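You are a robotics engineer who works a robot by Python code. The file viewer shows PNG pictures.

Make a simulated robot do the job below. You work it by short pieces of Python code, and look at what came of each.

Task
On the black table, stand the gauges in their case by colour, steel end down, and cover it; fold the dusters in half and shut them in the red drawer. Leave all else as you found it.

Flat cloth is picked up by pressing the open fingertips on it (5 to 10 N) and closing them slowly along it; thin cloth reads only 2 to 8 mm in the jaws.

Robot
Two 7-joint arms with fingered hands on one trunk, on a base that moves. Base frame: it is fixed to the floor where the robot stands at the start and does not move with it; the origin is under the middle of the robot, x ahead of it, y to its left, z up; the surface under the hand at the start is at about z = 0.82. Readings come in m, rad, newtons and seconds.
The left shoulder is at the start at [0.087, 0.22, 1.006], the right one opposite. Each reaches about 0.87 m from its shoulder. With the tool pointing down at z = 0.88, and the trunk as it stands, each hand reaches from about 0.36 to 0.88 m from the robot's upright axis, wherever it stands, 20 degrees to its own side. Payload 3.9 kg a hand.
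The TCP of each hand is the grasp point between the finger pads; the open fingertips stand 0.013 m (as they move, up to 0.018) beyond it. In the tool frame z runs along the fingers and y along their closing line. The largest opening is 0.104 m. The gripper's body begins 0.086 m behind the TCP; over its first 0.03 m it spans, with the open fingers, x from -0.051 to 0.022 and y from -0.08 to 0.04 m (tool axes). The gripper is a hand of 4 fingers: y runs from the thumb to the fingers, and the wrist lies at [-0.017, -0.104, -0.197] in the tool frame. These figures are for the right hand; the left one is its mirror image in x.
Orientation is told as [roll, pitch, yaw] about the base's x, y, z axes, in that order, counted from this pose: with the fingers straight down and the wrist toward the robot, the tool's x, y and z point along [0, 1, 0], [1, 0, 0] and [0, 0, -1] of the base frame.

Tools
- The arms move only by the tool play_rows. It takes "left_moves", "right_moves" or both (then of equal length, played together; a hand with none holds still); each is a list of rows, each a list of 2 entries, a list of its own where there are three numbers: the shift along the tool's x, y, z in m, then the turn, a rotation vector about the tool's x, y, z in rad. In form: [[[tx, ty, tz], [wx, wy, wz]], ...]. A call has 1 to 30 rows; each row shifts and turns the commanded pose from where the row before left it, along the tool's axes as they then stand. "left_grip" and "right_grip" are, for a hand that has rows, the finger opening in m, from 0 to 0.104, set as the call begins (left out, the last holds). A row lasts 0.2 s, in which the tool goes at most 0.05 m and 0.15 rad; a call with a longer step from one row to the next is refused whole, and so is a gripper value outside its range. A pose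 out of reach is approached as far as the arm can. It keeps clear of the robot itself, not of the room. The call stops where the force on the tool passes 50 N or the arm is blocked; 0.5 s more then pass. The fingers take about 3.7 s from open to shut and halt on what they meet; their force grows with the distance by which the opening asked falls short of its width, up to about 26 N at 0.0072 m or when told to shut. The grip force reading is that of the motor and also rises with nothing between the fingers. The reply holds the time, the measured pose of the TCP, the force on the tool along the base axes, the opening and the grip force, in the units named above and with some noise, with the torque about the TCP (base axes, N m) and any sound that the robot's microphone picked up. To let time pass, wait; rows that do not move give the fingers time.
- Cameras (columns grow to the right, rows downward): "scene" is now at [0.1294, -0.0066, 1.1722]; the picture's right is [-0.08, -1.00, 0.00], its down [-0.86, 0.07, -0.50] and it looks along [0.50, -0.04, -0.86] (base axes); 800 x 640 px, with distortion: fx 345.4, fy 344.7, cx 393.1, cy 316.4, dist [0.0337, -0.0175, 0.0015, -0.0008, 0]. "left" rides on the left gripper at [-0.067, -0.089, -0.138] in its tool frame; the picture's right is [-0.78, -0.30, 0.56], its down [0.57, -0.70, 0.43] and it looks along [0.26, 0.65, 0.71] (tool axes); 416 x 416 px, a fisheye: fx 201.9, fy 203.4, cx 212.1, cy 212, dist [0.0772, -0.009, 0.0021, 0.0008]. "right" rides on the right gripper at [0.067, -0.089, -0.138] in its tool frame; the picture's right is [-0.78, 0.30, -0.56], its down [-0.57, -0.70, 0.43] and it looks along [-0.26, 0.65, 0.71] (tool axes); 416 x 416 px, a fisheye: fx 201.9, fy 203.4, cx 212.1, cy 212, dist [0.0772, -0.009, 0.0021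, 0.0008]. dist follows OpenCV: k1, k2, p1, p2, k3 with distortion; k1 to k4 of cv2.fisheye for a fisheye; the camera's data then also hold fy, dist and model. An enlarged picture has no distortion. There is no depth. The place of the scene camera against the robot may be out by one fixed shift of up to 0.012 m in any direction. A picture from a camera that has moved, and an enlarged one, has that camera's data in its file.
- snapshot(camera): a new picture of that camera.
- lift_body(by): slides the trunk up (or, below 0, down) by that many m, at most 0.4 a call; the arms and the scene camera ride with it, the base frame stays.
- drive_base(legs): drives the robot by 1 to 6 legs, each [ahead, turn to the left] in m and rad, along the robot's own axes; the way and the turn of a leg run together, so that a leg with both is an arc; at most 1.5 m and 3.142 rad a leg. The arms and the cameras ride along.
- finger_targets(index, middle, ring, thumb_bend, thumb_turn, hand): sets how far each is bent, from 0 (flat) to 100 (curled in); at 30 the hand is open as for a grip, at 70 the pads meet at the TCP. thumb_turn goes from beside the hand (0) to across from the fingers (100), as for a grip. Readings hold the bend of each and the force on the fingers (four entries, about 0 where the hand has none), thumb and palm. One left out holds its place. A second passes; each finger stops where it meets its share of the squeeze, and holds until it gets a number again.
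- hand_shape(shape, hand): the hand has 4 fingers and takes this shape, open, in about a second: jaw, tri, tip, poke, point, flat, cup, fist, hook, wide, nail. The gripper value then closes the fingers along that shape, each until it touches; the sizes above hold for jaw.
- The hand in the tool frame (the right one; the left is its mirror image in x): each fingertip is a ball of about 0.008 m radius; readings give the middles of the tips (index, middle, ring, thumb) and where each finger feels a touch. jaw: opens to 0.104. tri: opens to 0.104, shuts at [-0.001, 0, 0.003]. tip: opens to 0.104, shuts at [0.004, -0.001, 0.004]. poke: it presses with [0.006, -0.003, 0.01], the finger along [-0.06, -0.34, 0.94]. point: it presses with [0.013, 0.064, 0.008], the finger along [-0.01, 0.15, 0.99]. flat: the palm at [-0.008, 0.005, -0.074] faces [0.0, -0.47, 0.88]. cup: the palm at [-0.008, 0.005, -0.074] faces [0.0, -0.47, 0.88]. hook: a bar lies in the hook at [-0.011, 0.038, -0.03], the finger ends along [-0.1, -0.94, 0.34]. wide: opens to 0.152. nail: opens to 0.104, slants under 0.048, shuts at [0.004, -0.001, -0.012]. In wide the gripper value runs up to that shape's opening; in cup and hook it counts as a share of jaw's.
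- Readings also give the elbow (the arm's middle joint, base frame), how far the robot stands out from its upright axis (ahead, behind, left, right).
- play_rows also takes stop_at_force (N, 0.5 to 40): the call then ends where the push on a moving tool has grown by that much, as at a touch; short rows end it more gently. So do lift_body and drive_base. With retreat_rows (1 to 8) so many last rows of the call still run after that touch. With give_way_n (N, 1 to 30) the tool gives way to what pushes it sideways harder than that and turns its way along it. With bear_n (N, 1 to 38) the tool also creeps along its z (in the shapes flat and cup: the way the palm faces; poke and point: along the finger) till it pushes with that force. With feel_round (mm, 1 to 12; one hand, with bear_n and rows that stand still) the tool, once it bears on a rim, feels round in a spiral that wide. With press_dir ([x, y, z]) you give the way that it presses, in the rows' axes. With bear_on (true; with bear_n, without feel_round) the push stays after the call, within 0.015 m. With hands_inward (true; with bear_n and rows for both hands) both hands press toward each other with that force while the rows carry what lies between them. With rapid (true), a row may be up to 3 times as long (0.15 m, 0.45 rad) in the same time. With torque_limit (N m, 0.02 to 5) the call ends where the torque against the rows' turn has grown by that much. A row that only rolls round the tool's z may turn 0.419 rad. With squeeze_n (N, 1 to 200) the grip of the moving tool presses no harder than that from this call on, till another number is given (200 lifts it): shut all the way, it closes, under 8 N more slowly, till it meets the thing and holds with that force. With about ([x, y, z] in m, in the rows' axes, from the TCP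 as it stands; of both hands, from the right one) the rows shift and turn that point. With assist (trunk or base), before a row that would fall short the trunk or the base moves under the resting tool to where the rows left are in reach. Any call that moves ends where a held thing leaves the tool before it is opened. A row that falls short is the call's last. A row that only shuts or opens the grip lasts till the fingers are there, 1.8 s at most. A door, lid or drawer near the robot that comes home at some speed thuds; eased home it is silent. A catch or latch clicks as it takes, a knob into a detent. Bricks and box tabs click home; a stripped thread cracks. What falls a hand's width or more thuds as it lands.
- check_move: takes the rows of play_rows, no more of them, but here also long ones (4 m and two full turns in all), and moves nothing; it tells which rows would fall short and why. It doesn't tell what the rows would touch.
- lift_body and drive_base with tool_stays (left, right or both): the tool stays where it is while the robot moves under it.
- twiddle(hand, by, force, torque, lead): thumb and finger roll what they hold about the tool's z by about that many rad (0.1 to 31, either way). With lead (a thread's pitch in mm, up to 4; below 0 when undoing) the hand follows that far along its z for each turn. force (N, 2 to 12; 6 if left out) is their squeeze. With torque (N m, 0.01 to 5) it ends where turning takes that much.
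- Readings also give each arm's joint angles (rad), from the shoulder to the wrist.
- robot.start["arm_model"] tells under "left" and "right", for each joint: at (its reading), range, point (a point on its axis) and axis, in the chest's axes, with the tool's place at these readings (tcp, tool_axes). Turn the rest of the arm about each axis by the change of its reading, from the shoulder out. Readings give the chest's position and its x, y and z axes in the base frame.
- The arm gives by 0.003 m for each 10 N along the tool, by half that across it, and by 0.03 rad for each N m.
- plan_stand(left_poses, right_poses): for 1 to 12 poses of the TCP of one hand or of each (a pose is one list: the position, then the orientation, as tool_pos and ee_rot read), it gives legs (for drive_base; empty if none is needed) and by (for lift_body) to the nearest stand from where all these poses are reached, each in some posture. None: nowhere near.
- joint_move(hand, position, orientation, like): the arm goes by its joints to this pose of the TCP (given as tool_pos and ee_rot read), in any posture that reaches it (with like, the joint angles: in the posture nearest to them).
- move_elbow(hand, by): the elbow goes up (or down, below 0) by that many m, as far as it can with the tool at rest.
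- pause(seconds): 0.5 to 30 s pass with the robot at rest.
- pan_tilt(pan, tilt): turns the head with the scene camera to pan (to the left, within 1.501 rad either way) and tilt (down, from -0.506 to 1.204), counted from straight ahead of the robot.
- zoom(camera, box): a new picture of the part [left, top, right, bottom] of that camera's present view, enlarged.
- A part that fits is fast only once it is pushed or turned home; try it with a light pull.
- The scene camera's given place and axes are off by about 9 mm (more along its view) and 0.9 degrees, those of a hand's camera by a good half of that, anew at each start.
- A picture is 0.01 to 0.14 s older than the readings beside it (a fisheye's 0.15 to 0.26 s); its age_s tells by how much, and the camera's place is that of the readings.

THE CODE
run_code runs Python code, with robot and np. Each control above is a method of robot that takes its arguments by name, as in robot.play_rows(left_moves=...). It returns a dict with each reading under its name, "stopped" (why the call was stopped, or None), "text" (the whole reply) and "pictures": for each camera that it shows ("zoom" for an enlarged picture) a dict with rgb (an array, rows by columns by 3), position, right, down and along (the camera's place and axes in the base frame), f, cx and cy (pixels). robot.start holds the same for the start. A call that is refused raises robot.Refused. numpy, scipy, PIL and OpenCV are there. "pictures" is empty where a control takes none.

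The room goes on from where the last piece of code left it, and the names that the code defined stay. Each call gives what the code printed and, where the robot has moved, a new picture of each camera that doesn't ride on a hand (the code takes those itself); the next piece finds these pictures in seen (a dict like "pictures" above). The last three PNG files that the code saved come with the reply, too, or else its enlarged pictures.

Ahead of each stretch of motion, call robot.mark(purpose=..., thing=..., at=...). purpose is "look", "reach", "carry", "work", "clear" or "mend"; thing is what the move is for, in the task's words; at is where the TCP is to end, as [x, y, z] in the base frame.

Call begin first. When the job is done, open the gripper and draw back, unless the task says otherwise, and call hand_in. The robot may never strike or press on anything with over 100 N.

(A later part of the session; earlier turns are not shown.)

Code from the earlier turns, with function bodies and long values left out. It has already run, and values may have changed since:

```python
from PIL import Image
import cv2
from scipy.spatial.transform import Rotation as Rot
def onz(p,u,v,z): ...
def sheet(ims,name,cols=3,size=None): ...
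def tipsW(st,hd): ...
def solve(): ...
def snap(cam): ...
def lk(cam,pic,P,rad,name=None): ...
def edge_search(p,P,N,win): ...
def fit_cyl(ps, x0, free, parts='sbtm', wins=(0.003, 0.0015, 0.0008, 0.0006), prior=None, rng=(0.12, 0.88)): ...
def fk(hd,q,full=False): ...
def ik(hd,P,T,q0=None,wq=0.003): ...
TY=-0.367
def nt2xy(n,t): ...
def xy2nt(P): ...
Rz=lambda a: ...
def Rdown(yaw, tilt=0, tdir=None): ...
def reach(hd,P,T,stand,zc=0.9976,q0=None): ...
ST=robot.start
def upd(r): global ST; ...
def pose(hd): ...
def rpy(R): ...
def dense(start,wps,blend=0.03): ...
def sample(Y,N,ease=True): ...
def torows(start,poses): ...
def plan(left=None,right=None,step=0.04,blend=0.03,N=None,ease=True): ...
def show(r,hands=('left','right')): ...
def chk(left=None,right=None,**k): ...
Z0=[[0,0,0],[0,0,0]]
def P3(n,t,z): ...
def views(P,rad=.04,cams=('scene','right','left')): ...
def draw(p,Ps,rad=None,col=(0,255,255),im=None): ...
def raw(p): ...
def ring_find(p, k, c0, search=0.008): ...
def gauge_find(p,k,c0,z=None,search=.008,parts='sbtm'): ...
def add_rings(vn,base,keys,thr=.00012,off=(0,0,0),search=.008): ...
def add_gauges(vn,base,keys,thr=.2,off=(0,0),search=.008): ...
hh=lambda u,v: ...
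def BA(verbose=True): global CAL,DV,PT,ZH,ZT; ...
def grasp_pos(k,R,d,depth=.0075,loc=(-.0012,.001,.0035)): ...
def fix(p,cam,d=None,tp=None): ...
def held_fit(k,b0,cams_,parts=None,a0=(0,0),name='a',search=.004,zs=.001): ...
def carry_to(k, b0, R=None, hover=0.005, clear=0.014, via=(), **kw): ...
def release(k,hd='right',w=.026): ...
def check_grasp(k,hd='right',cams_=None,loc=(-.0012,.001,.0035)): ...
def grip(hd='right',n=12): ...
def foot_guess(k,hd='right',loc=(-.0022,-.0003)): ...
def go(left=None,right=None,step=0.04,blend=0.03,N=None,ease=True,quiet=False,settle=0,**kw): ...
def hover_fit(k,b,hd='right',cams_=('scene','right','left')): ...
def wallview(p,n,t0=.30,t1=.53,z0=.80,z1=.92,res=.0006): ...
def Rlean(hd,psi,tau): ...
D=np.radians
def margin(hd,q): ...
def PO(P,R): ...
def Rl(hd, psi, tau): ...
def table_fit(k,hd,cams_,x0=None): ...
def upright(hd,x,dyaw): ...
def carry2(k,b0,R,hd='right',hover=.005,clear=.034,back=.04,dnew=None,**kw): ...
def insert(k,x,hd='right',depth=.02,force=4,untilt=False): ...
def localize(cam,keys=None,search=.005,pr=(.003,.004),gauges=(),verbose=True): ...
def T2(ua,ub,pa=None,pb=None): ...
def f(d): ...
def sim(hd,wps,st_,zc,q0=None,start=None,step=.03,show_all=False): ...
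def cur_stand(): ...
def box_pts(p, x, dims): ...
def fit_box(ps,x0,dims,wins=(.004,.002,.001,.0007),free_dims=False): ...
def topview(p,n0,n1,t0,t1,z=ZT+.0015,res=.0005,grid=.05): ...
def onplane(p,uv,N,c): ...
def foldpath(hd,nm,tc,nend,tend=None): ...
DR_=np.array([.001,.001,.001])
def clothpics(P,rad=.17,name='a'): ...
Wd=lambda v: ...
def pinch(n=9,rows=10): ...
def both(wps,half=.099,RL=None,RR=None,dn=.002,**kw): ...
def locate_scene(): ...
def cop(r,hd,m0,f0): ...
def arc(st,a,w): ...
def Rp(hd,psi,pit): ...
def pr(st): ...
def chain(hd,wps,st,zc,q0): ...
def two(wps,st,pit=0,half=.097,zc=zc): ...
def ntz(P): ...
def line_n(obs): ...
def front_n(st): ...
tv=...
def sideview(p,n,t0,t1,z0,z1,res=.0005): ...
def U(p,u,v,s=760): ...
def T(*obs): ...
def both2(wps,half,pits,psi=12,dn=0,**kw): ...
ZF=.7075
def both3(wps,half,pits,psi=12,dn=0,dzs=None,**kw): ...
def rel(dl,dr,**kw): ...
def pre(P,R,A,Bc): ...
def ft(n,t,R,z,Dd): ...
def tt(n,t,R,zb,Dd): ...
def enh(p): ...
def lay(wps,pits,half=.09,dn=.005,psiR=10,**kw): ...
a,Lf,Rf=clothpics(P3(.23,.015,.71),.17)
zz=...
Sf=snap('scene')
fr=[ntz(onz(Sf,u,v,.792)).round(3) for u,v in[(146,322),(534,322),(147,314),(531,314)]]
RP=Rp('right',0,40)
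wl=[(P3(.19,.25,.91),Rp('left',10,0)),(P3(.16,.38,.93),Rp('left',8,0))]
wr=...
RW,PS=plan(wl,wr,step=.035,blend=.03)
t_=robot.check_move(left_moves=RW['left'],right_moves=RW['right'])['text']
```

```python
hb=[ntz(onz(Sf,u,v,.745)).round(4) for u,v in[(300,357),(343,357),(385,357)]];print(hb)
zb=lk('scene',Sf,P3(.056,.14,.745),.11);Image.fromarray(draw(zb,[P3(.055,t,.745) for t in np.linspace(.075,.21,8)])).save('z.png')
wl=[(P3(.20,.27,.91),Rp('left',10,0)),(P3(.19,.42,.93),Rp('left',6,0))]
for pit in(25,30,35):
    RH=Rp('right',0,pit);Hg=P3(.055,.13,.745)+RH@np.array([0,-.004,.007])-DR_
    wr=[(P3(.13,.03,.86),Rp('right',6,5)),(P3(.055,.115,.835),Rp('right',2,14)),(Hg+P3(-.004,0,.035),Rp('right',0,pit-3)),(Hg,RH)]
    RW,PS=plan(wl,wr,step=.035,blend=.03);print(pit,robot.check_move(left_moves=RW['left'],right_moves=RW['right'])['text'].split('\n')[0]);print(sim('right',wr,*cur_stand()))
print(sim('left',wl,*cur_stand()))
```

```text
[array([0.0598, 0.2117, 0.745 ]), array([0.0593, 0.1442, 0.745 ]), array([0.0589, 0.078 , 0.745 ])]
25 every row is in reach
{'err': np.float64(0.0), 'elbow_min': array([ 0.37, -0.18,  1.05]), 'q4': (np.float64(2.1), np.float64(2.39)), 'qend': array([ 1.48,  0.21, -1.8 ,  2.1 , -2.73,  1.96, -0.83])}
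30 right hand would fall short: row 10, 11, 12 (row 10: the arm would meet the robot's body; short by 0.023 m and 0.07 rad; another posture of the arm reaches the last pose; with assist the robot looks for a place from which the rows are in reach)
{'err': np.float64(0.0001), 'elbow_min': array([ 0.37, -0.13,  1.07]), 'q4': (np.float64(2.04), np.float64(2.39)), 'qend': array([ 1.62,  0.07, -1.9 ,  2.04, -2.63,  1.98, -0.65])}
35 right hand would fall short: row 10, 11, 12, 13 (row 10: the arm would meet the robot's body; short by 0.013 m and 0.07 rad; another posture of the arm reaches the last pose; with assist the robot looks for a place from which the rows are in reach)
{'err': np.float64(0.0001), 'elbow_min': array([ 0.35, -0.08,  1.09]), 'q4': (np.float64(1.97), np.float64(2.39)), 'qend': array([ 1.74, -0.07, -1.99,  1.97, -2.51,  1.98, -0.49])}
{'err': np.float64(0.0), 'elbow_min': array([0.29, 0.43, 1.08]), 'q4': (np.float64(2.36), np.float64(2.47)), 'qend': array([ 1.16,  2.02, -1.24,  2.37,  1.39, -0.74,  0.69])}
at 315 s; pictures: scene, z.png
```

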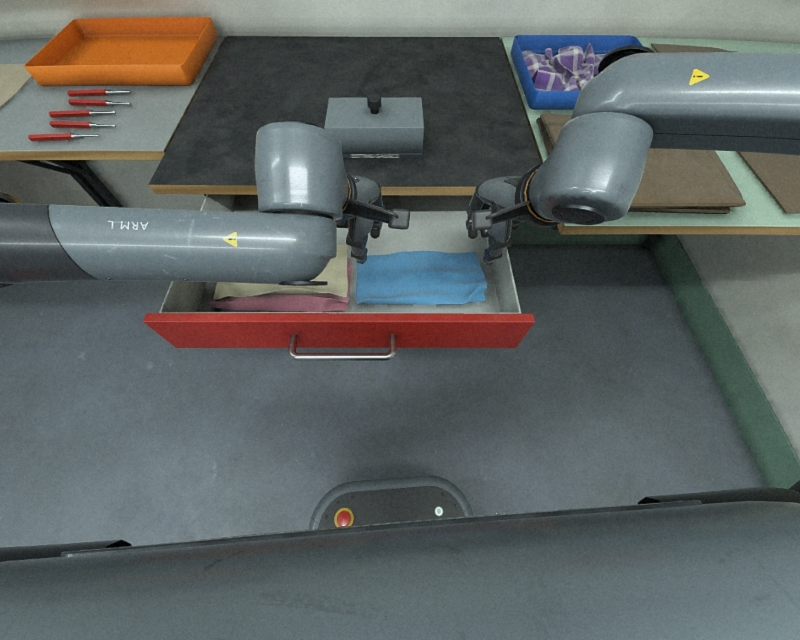

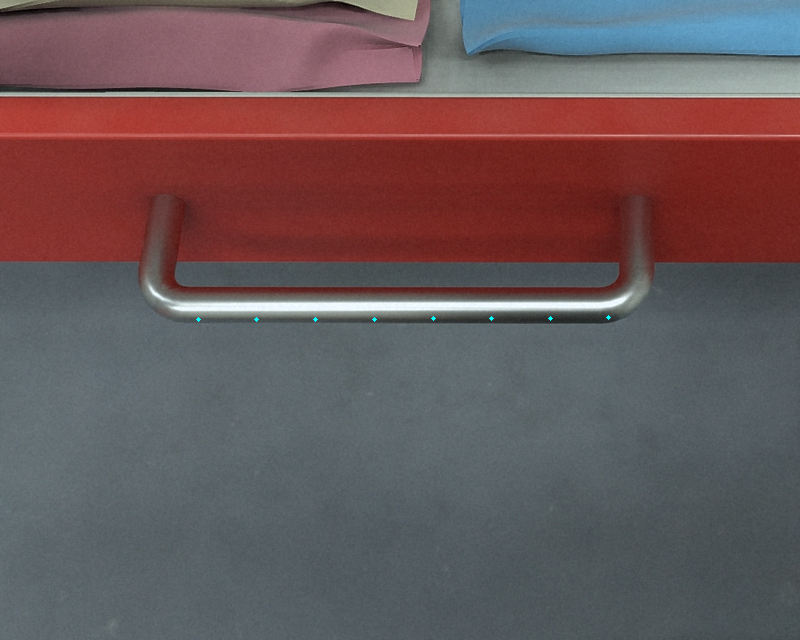

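```python
RH=Rp('right',0,25);Hg=P3(.056,.135,.745)+RH@np.array([0,-.003,.006])-DR_
Hp=Hg+P3(-.005,0,.03)
wr=[(P3(.13,.03,.86),Rp('right',6,5)),(P3(.055,.118,.835),Rp('right',2,14)),(Hp,Rp('right',0,23))]
RW,PS=plan(wl,wr,step=.035,blend=.03);t_=robot.check_move(left_moves=RW['left'],right_moves=RW['right'])['text'];print(t_)
if t_.startswith('every row'):
    robot.mark(purpose='reach',thing='red drawer handle',at=Hg.tolist())
    r=go(left=wl,right=wr,step=.035,blend=.03,right_grip=.028,settle=2)
    H=P3(.056,.14,.745);ps=[lk('left',snap('left'),H,.10),lk('right',snap('right'),H,.08)]
    bar=[P3(.057,t,.746) for t in np.linspace(.075,.21,10)]+[P3(n,t,.746) for n in(.08,.096) for t in (.061,.224)]
    tp=np.array(ST['right_fingertips'])[[0,1,3]]
    sheet([draw(p,pose('right')[0]+DR_+tp@pose('right')[1].T,.008,(255,255,0),draw(p,bar)) for p in ps],'h',2,760)
```

```text
every row is in reach
left fingertips at the last pose, as now bent (base frame): [[0.347, 0.305, 0.926], [0.356, 0.323, 0.926], [0.336, 0.354, 0.985], [0.305, 0.336, 0.927]]
right fingertips at the last pose, as now bent (base frame): [[0.121, 0.107, 0.773], [0.114, 0.088, 0.773], [0.058, 0.089, 0.814], [0.074, 0.115, 0.754]]
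t 317.8 stopped: None
  left [0.3287 0.3246 0.9302] [ 0.    -0.004 -0.476] F [0.6, -0.5, -0.1] w 0.0335 gf 0.1 ff [0.0, 0.0, 0.0, 0.1, 0.0, 0.0] q [ 1.09  2.02 -1.16  2.37  1.41 -0.73  0.68]
  right [0.0954 0.1068 0.7669] [ 0.002 -0.409 -0.367] F [-0.2, 0.2, 0.1] w 0.0259 gf 0.1 ff [0.1, 0.2, 0.0, 0.0, 0.0, 0.0] q [ 1.76  0.15 -1.82  2.11 -2.44  1.85 -0.65]
  >> left joints allow a turn about the tool's z of: [3.491, -2.269] | right joints allow a turn about the tool's z of: [0.0, -2.443] | stops so far: 1
at 318 s; pictures: scene, h.png
```

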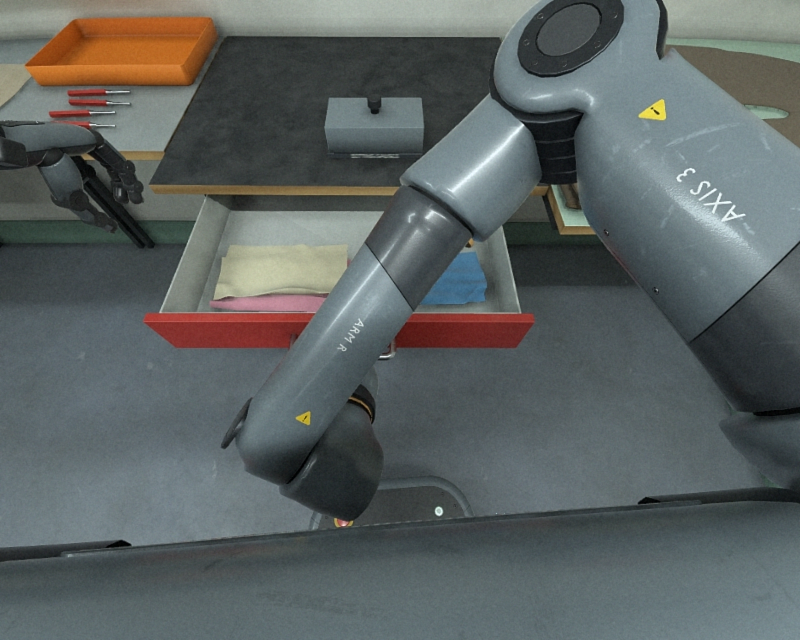

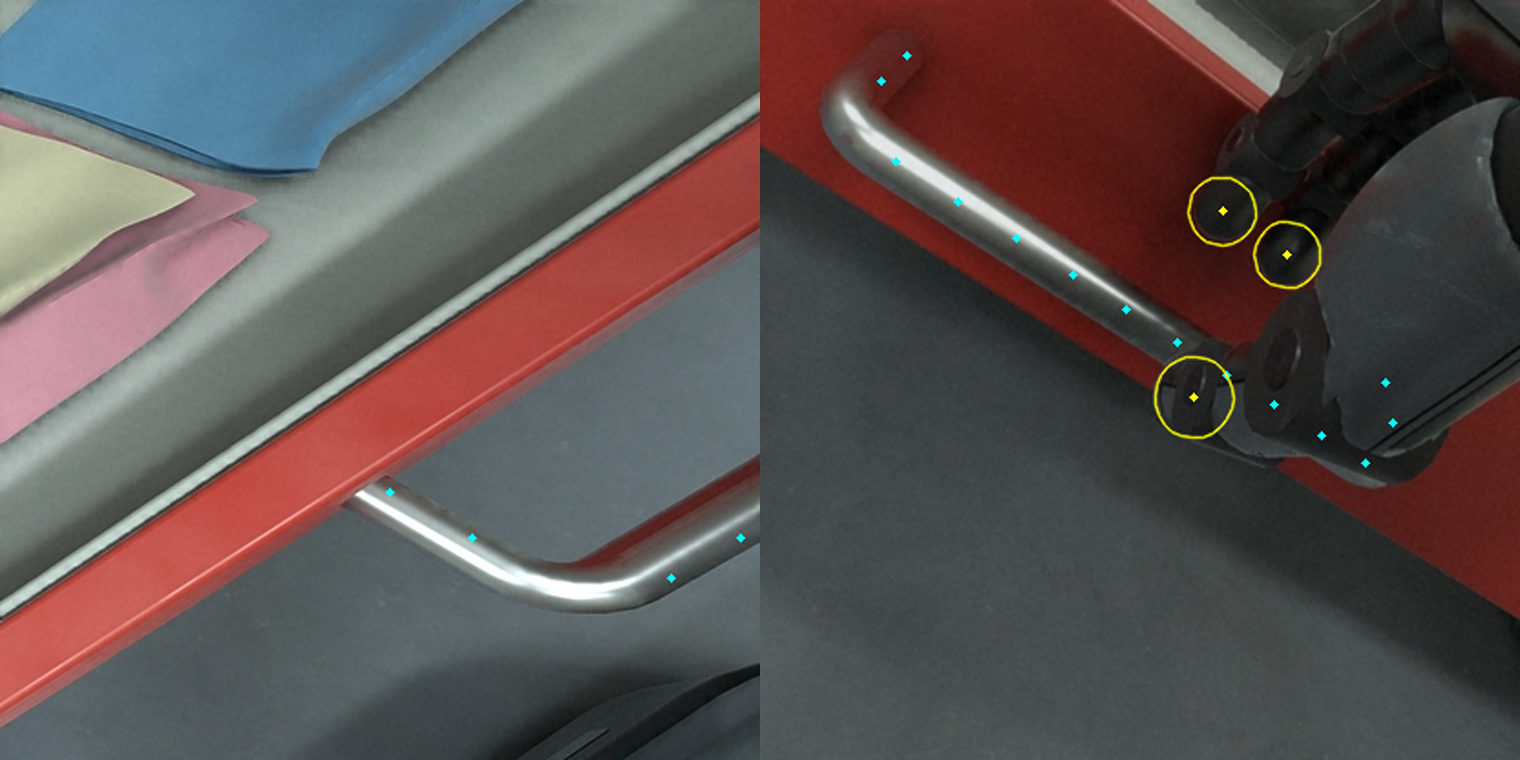

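```python
Lf=snap('left')
zz=[lk('left',Lf,P3(.25,.13,.712),.07),lk('left',Lf,P3(.28,.02,.712),.13),lk('left',Lf,P3(.25,.27,.715),.15)]
sheet([enh(p) for p in zz],'z',3,620)
sheet([topview(zz[0],.17,.33,.06,.18,z=.709,res=.00025)],'tv2',1)
```

```text
at 318 s; pictures: z.png, tv2.png
```

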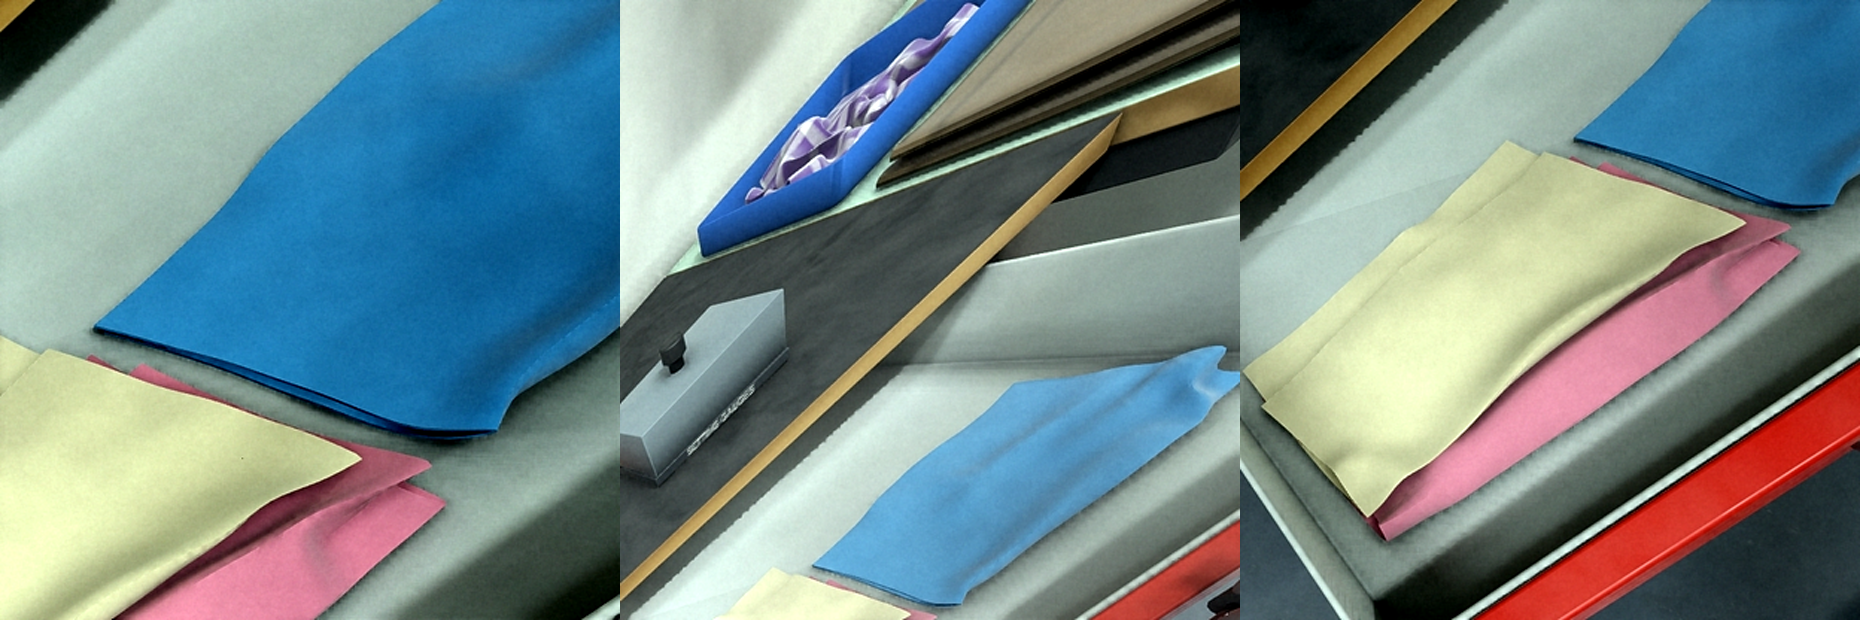

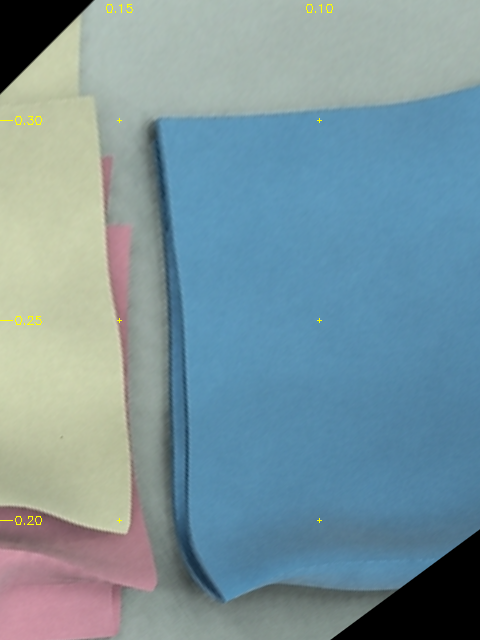

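```python
r=go(right=[(Hg+P3(.001,0,0),RH)],N=3,stop_at_force=8)
r=upd(robot.play_rows(right_moves=[Z0]*2,right_grip=0.,squeeze_n=26));show(r,['right']);print([l for l in r['text'].split('\n') if 'touch' in l])
p0,R0_=pose('right');print(ntz(p0).round(4))
if r['right_finger forces'][4]>8:
    robot.mark(purpose='work',thing='red drawer (push shut)',at=(p0+P3(.28,0,0)).tolist())
    steps=np.cumsum([.004,.008,.012,.016]+[.02]*10+[.014,.008]);ang=np.clip((steps-.04)/.18,0,1)*8
    PS=[(p0+P3(s,0,0),Rot.from_rotvec(-D(g)*np.array([-np.sin(TY),np.cos(TY),0])).as_matrix()@R0_) for s,g in zip(steps,ang)]
    rows=torows((p0,R0_),PS);print(rpy(PS[-1][1]) if callable(rpy) else '');t_=robot.check_move(right_moves=rows)['text'];print(t_)
    if t_.startswith('every row'):
        r=upd(robot.play_rows(right_moves=rows,give_way_n=10));show(r,['right']);print(ntz(pose('right')[0]).round(4),r['right_moment'])
    sheet([snap('left'),snap('right')],'h',2,760)
```

```text
t 319.5 stopped: None
  right [0.0988 0.1054 0.7381] [ 0.    -0.435 -0.366] F [-4.1, 1.3, 1.6] w 0.0259 gf 0.0 ff [0.0, 4.2, 0.1, 0.0, 0.0, 0.0] q [ 1.72  0.09 -1.89  2.04 -2.49  1.84 -0.62]
  >> right joints allow a turn about the tool's z of: [4.887, -1.047] | stops so far: 1
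t 321.0 stopped: None
  right [0.1013 0.1044 0.735 ] [ 0.    -0.426 -0.365] F [1.8, -0.1, -0.1] w 0.0 gf 26.1 ff [10.3, 7.8, 0.0, 0.0, 18.6, 0.0] q [ 1.71  0.09 -1.89  2.04 -2.5   1.83 -0.62]
  >> right joints allow a turn about the tool's z of: [4.887, -1.047] | stops so far: 1
['right_touch: [[0.0068, 0.0073, -0.0046], [-0.0108, 0.0048, -0.0031], -, [0.0001, -0.0022, -0.0063]]']
[0.0571 0.1338 0.735 ]
[-0.0003 -0.5656 -0.3648]
every row is in reach
right fingertips at the last pose, as now bent (base frame): [[0.355, 0.015, 0.739], [0.345, -0.001, 0.738], [0.3, -0.004, 0.783], [0.342, 0.012, 0.734]]
t 324.7 stopped: None
  right [0.3354 0.0144 0.7319] [-0.009 -0.562 -0.354] F [-17.7, 4.3, -4.9] w 0.0 gf 26.4 ff [0.2, 0.0, 0.0, 0.1, 32.4, 0.1] q [ 1.74  0.25 -2.07  1.54 -2.67  1.28 -0.83]
  >> right joints allow a turn about the tool's z of: [5.411, -0.524] | stops so far: 1
[0.3079 0.1338 0.7319] [-0.09, -0.23, -0.02]
at 325 s; pictures: scene, h.png
```

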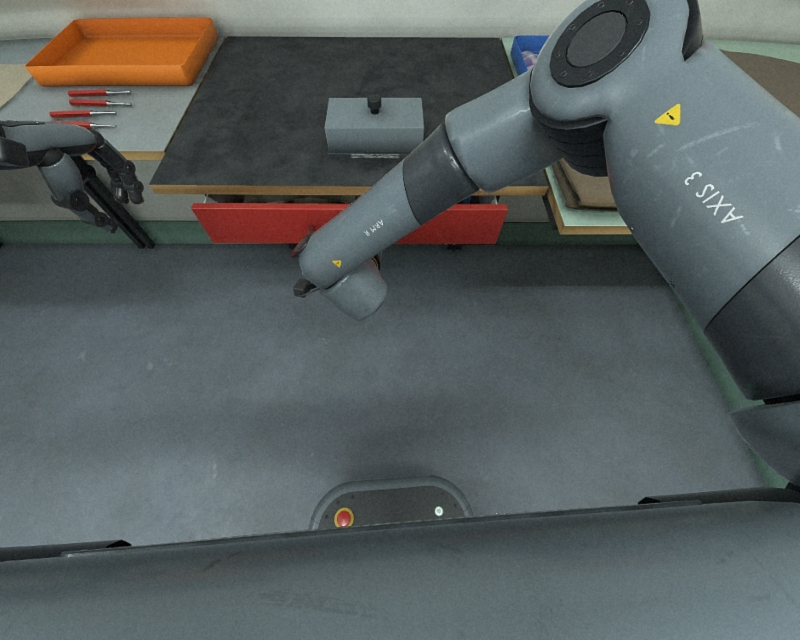

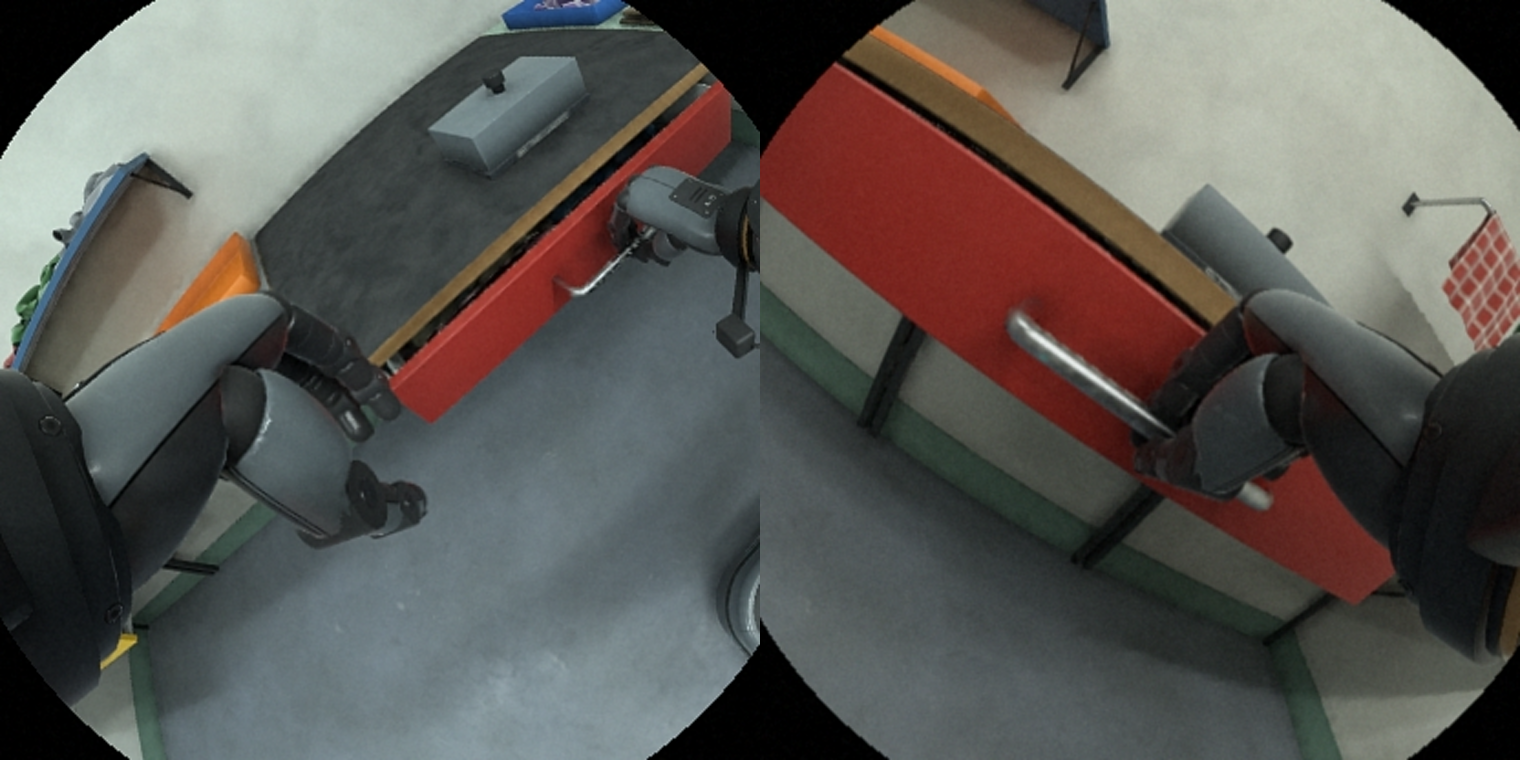

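```python
r=rel(None,[(.005,0,0)]*11,stop_at_force=10);show(r,['right']);print(ntz(pose('right')[0]).round(4),r['right_fingertips'],[l for l in r['text'].split('\n') if 'touch' in l])
Sf=snap('scene');Lf=snap('left')
ps=[lk('scene',Sf,P3(.375,.42,.77),.07),lk('left',Lf,P3(.375,.42,.77),.07),lk('left',Lf,P3(.35,.135,.77),.07)]
sheet(ps,'h',3,620)
```

```text
t 327.3 stopped: stopped in row 10 (right hand): the force on the tool changed by as much as was asked; the commanded pose now lies on the row's line, as far along as the tool got
  right [0.3706 0.0019 0.7281] [-0.009 -0.562 -0.349] F [-6.3, 1.7, 0.3] w 0.0 gf 25.9 ff [0.1, 0.0, 0.0, 0.1, 6.1, 0.0] q [ 1.71  0.25 -2.07  1.41 -2.68  1.18 -0.88]
  >> right joints allow a turn about the tool's z of: [2.269, -0.524] | heard: thud | stops so far: 1 | stopped in row 10 (right hand): the force on the tool changed by as much as was asked; the commanded pose now lies on the row's line, as far along as the tool got
[0.3452 0.1348 0.7281] [[0.0072, 0.0016, 0.0016], [-0.0109, -0.001, 0.0012], [-0.0303, -0.004, -0.0644], [-0.0012, -0.0056, 0.0027]] ['right_touch: [-, -, -, [0.0004, -0.0066, -0.0178]]']
at 327 s; pictures: scene, h.png
```

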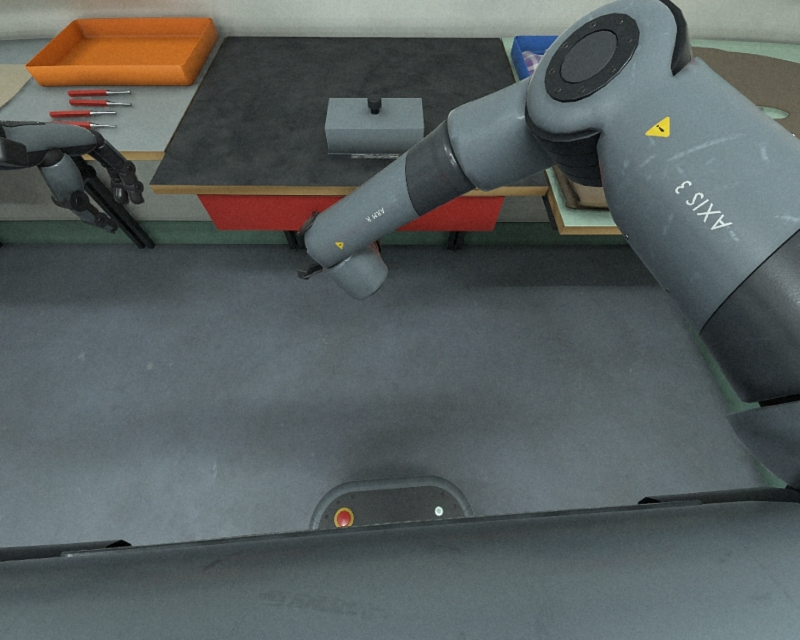

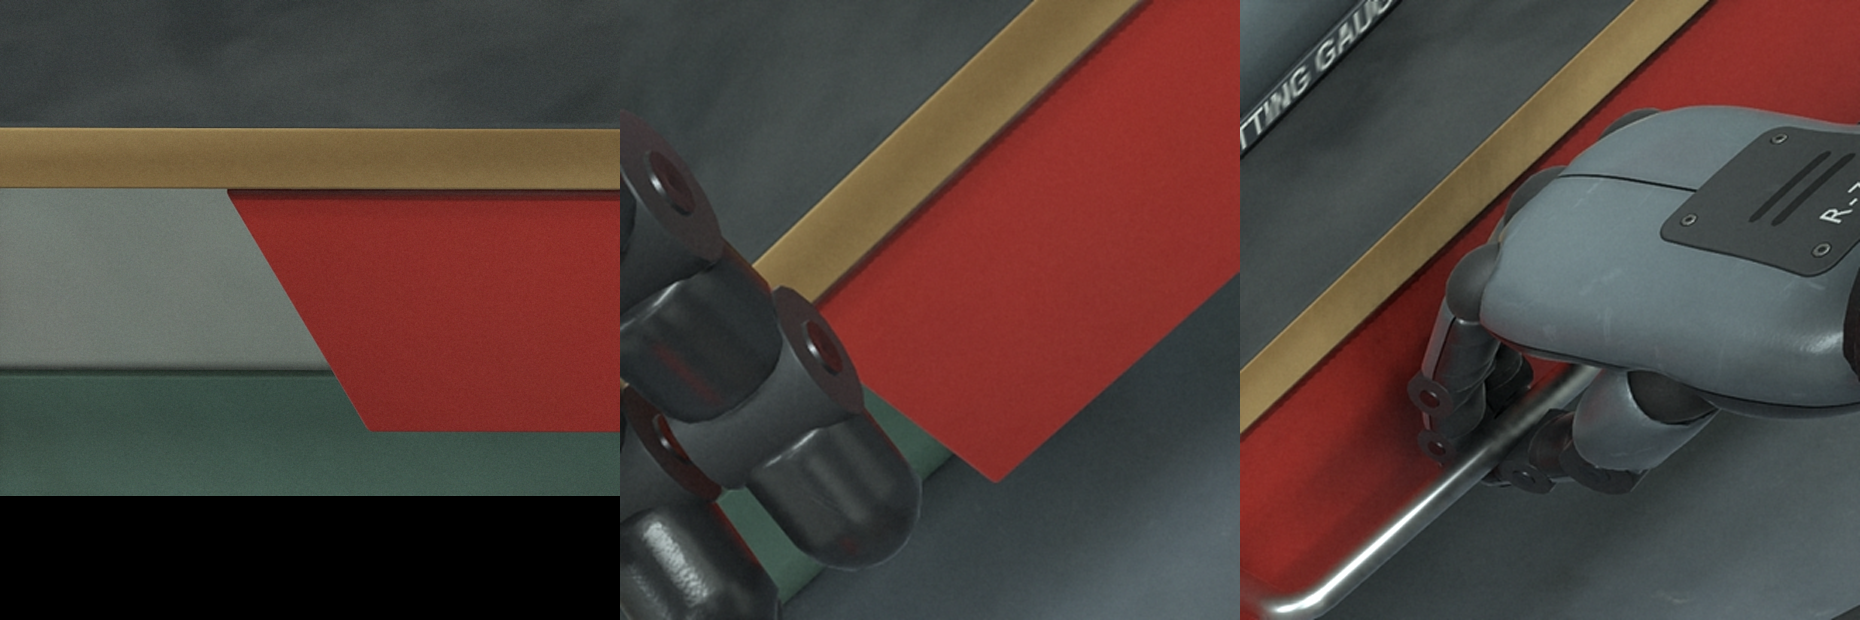

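```python
robot.mark(purpose='clear',thing='red drawer handle',at=P3(.17,-.05,.90).tolist())
r=upd(robot.play_rows(right_moves=[[[0,-.001,-.003],[0,0,0]],[[0,0,-.003],[0,0,0]],[[0,0,-.002],[0,0,0]],Z0,Z0],right_grip=.028));show(r,['right'])
p0,R0_=pose('right')
if r['right_grip_width']>.022:
    r=go(right=[(p0-R0_[:,2]*.05,R0_)],N=3,ease=False);show(r,['right'])
    p0,R0_=pose('right')
    wr=[(p0-R0_[:,2]*.06,R0_),(P3(.20,.02,.88),Rp('right',4,12)),(P3(.17,-.12,.92),Rp('right',4,0))]
    RW,PS=plan(None,wr,step=.04,blend=.04);t_=robot.check_move(right_moves=RW['right'])['text'];print(t_)
    if t_.startswith('every row'):
        r=upd(robot.play_rows(right_moves=RW['right']+[Z0],left_moves=[Z0]*(len(RW['right'])+1),left_grip=.08,right_grip=.08));show(r)
Sf=snap('scene');Image.fromarray(cv2.resize(Sf['rgb'],None,fx=1.5,fy=1.5,interpolation=cv2.INTER_CUBIC)).save('s.png')
zb=lk('scene',Sf,P3(.40,.14,.80),.17)
Image.fromarray(draw(zb,[P3(.339,t,.746) for t in np.linspace(.075,.21,8)])).save('z.png')
```

```text
t 328.8 stopped: None
  right [0.3651 0.0046 0.7325] [-0.005 -0.555 -0.354] F [-8.8, 3.2, -5.3] w 0.027 gf 0.0 ff [0.0, 11.2, 0.0, 0.0, 0.1, 0.0] q [ 1.72  0.26 -2.06  1.44 -2.67  1.19 -0.88]
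  >> right joints allow a turn about the tool's z of: [5.411, -0.524] | stops so far: 1
t 329.9 stopped: None
  right [0.3444 0.0118 0.7794] [-0.009 -0.562 -0.354] F [0.1, 0.4, 0.0] w 0.0302 gf 0.0 ff [0.0, 0.0, 0.1, 0.0, 0.0, 0.0] q [ 1.84  0.33 -2.03  1.61 -2.6   1.26 -0.89]
  >> right joints allow a turn about the tool's z of: [5.411, -0.524] | stops so far: 1
t 329.9 stopped: None
  right [0.3444 0.0118 0.7794] [-0.009 -0.562 -0.354] F [0.1, 0.4, 0.0] w 0.0302 gf 0.0 ff [0.0, 0.0, 0.1, 0.0, 0.0, 0.0] q [ 1.84  0.33 -2.03  1.61 -2.6   1.26 -0.89]
  >> right joints allow a turn about the tool's z of: [5.411, -0.524] | stops so far: 1
every row is in reach
right fingertips at the last pose, as now bent (base frame): [[0.139, -0.171, 0.916], [0.137, -0.191, 0.915], [0.1, -0.2, 0.974], [0.093, -0.167, 0.917]]
t 332.5 stopped: None
  left [0.3283 0.3243 0.9304] [ 0.    -0.004 -0.476] F [0.5, -0.6, 0.2] w 0.0806 gf 0.0 ff [0.0, 0.1, 0.0, 0.1, 0.1, 0.0] q [ 1.09  2.02 -1.16  2.37  1.41 -0.73  0.68]
  right [ 0.1152 -0.1734  0.9195] [ 0.002  0.005 -0.29 ] F [-0.6, -0.2, 0.2] w 0.0806 gf 0.0 ff [0.0, 0.0, 0.0, 0.0, 0.1, 0.1] q [ 2.23  1.76 -2.17  2.32 -1.82  0.94 -2.12]
  >> left joints allow a turn about the tool's z of: [3.491, -2.269] | right joints allow a turn about the tool's z of: [5.585, -0.349] | stops so far: 1
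at 333 s; pictures: scene, s.png, z.png
```

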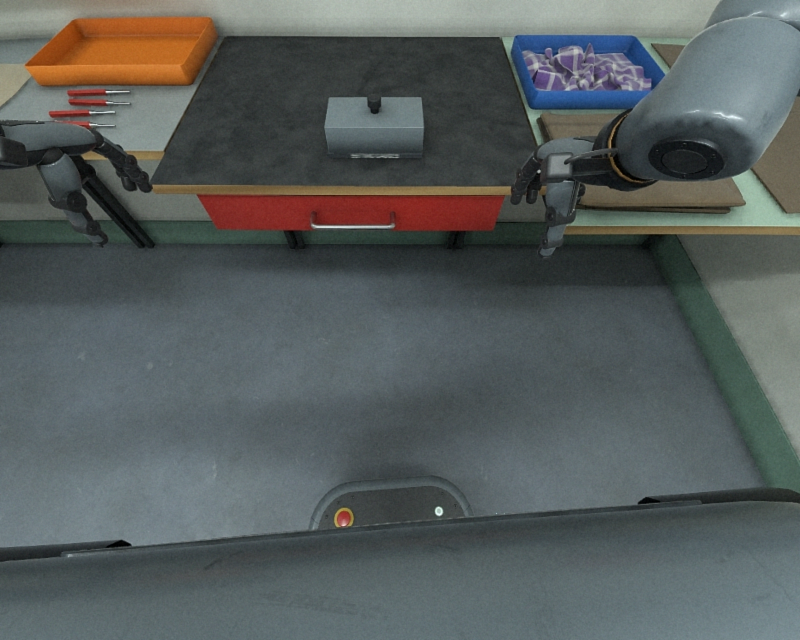

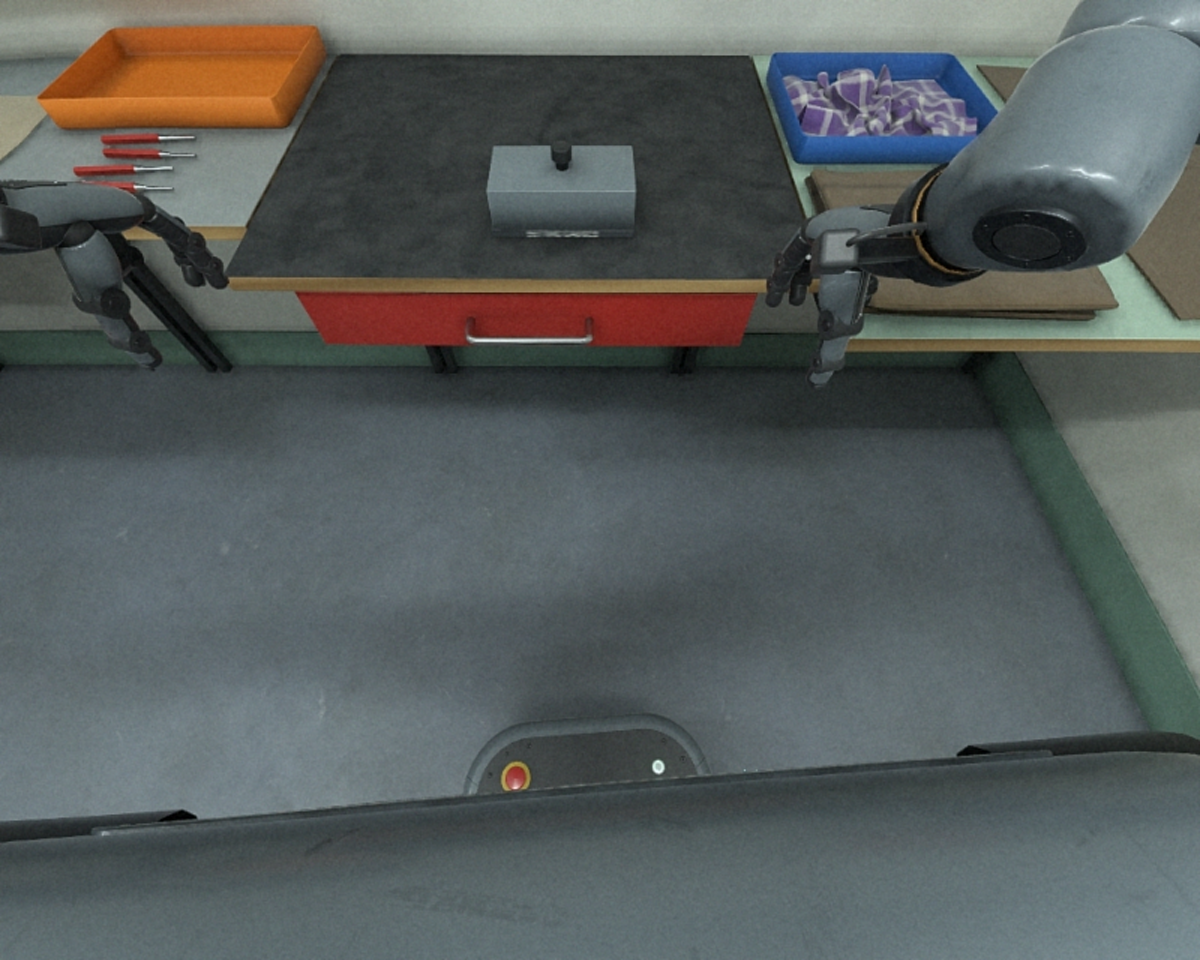

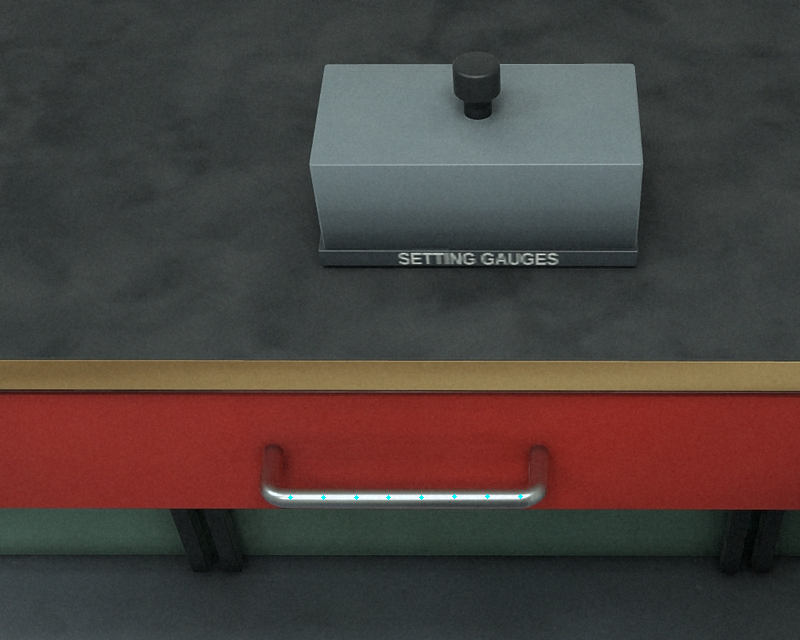

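Request:
hand_in()

```text
Handed in.
```

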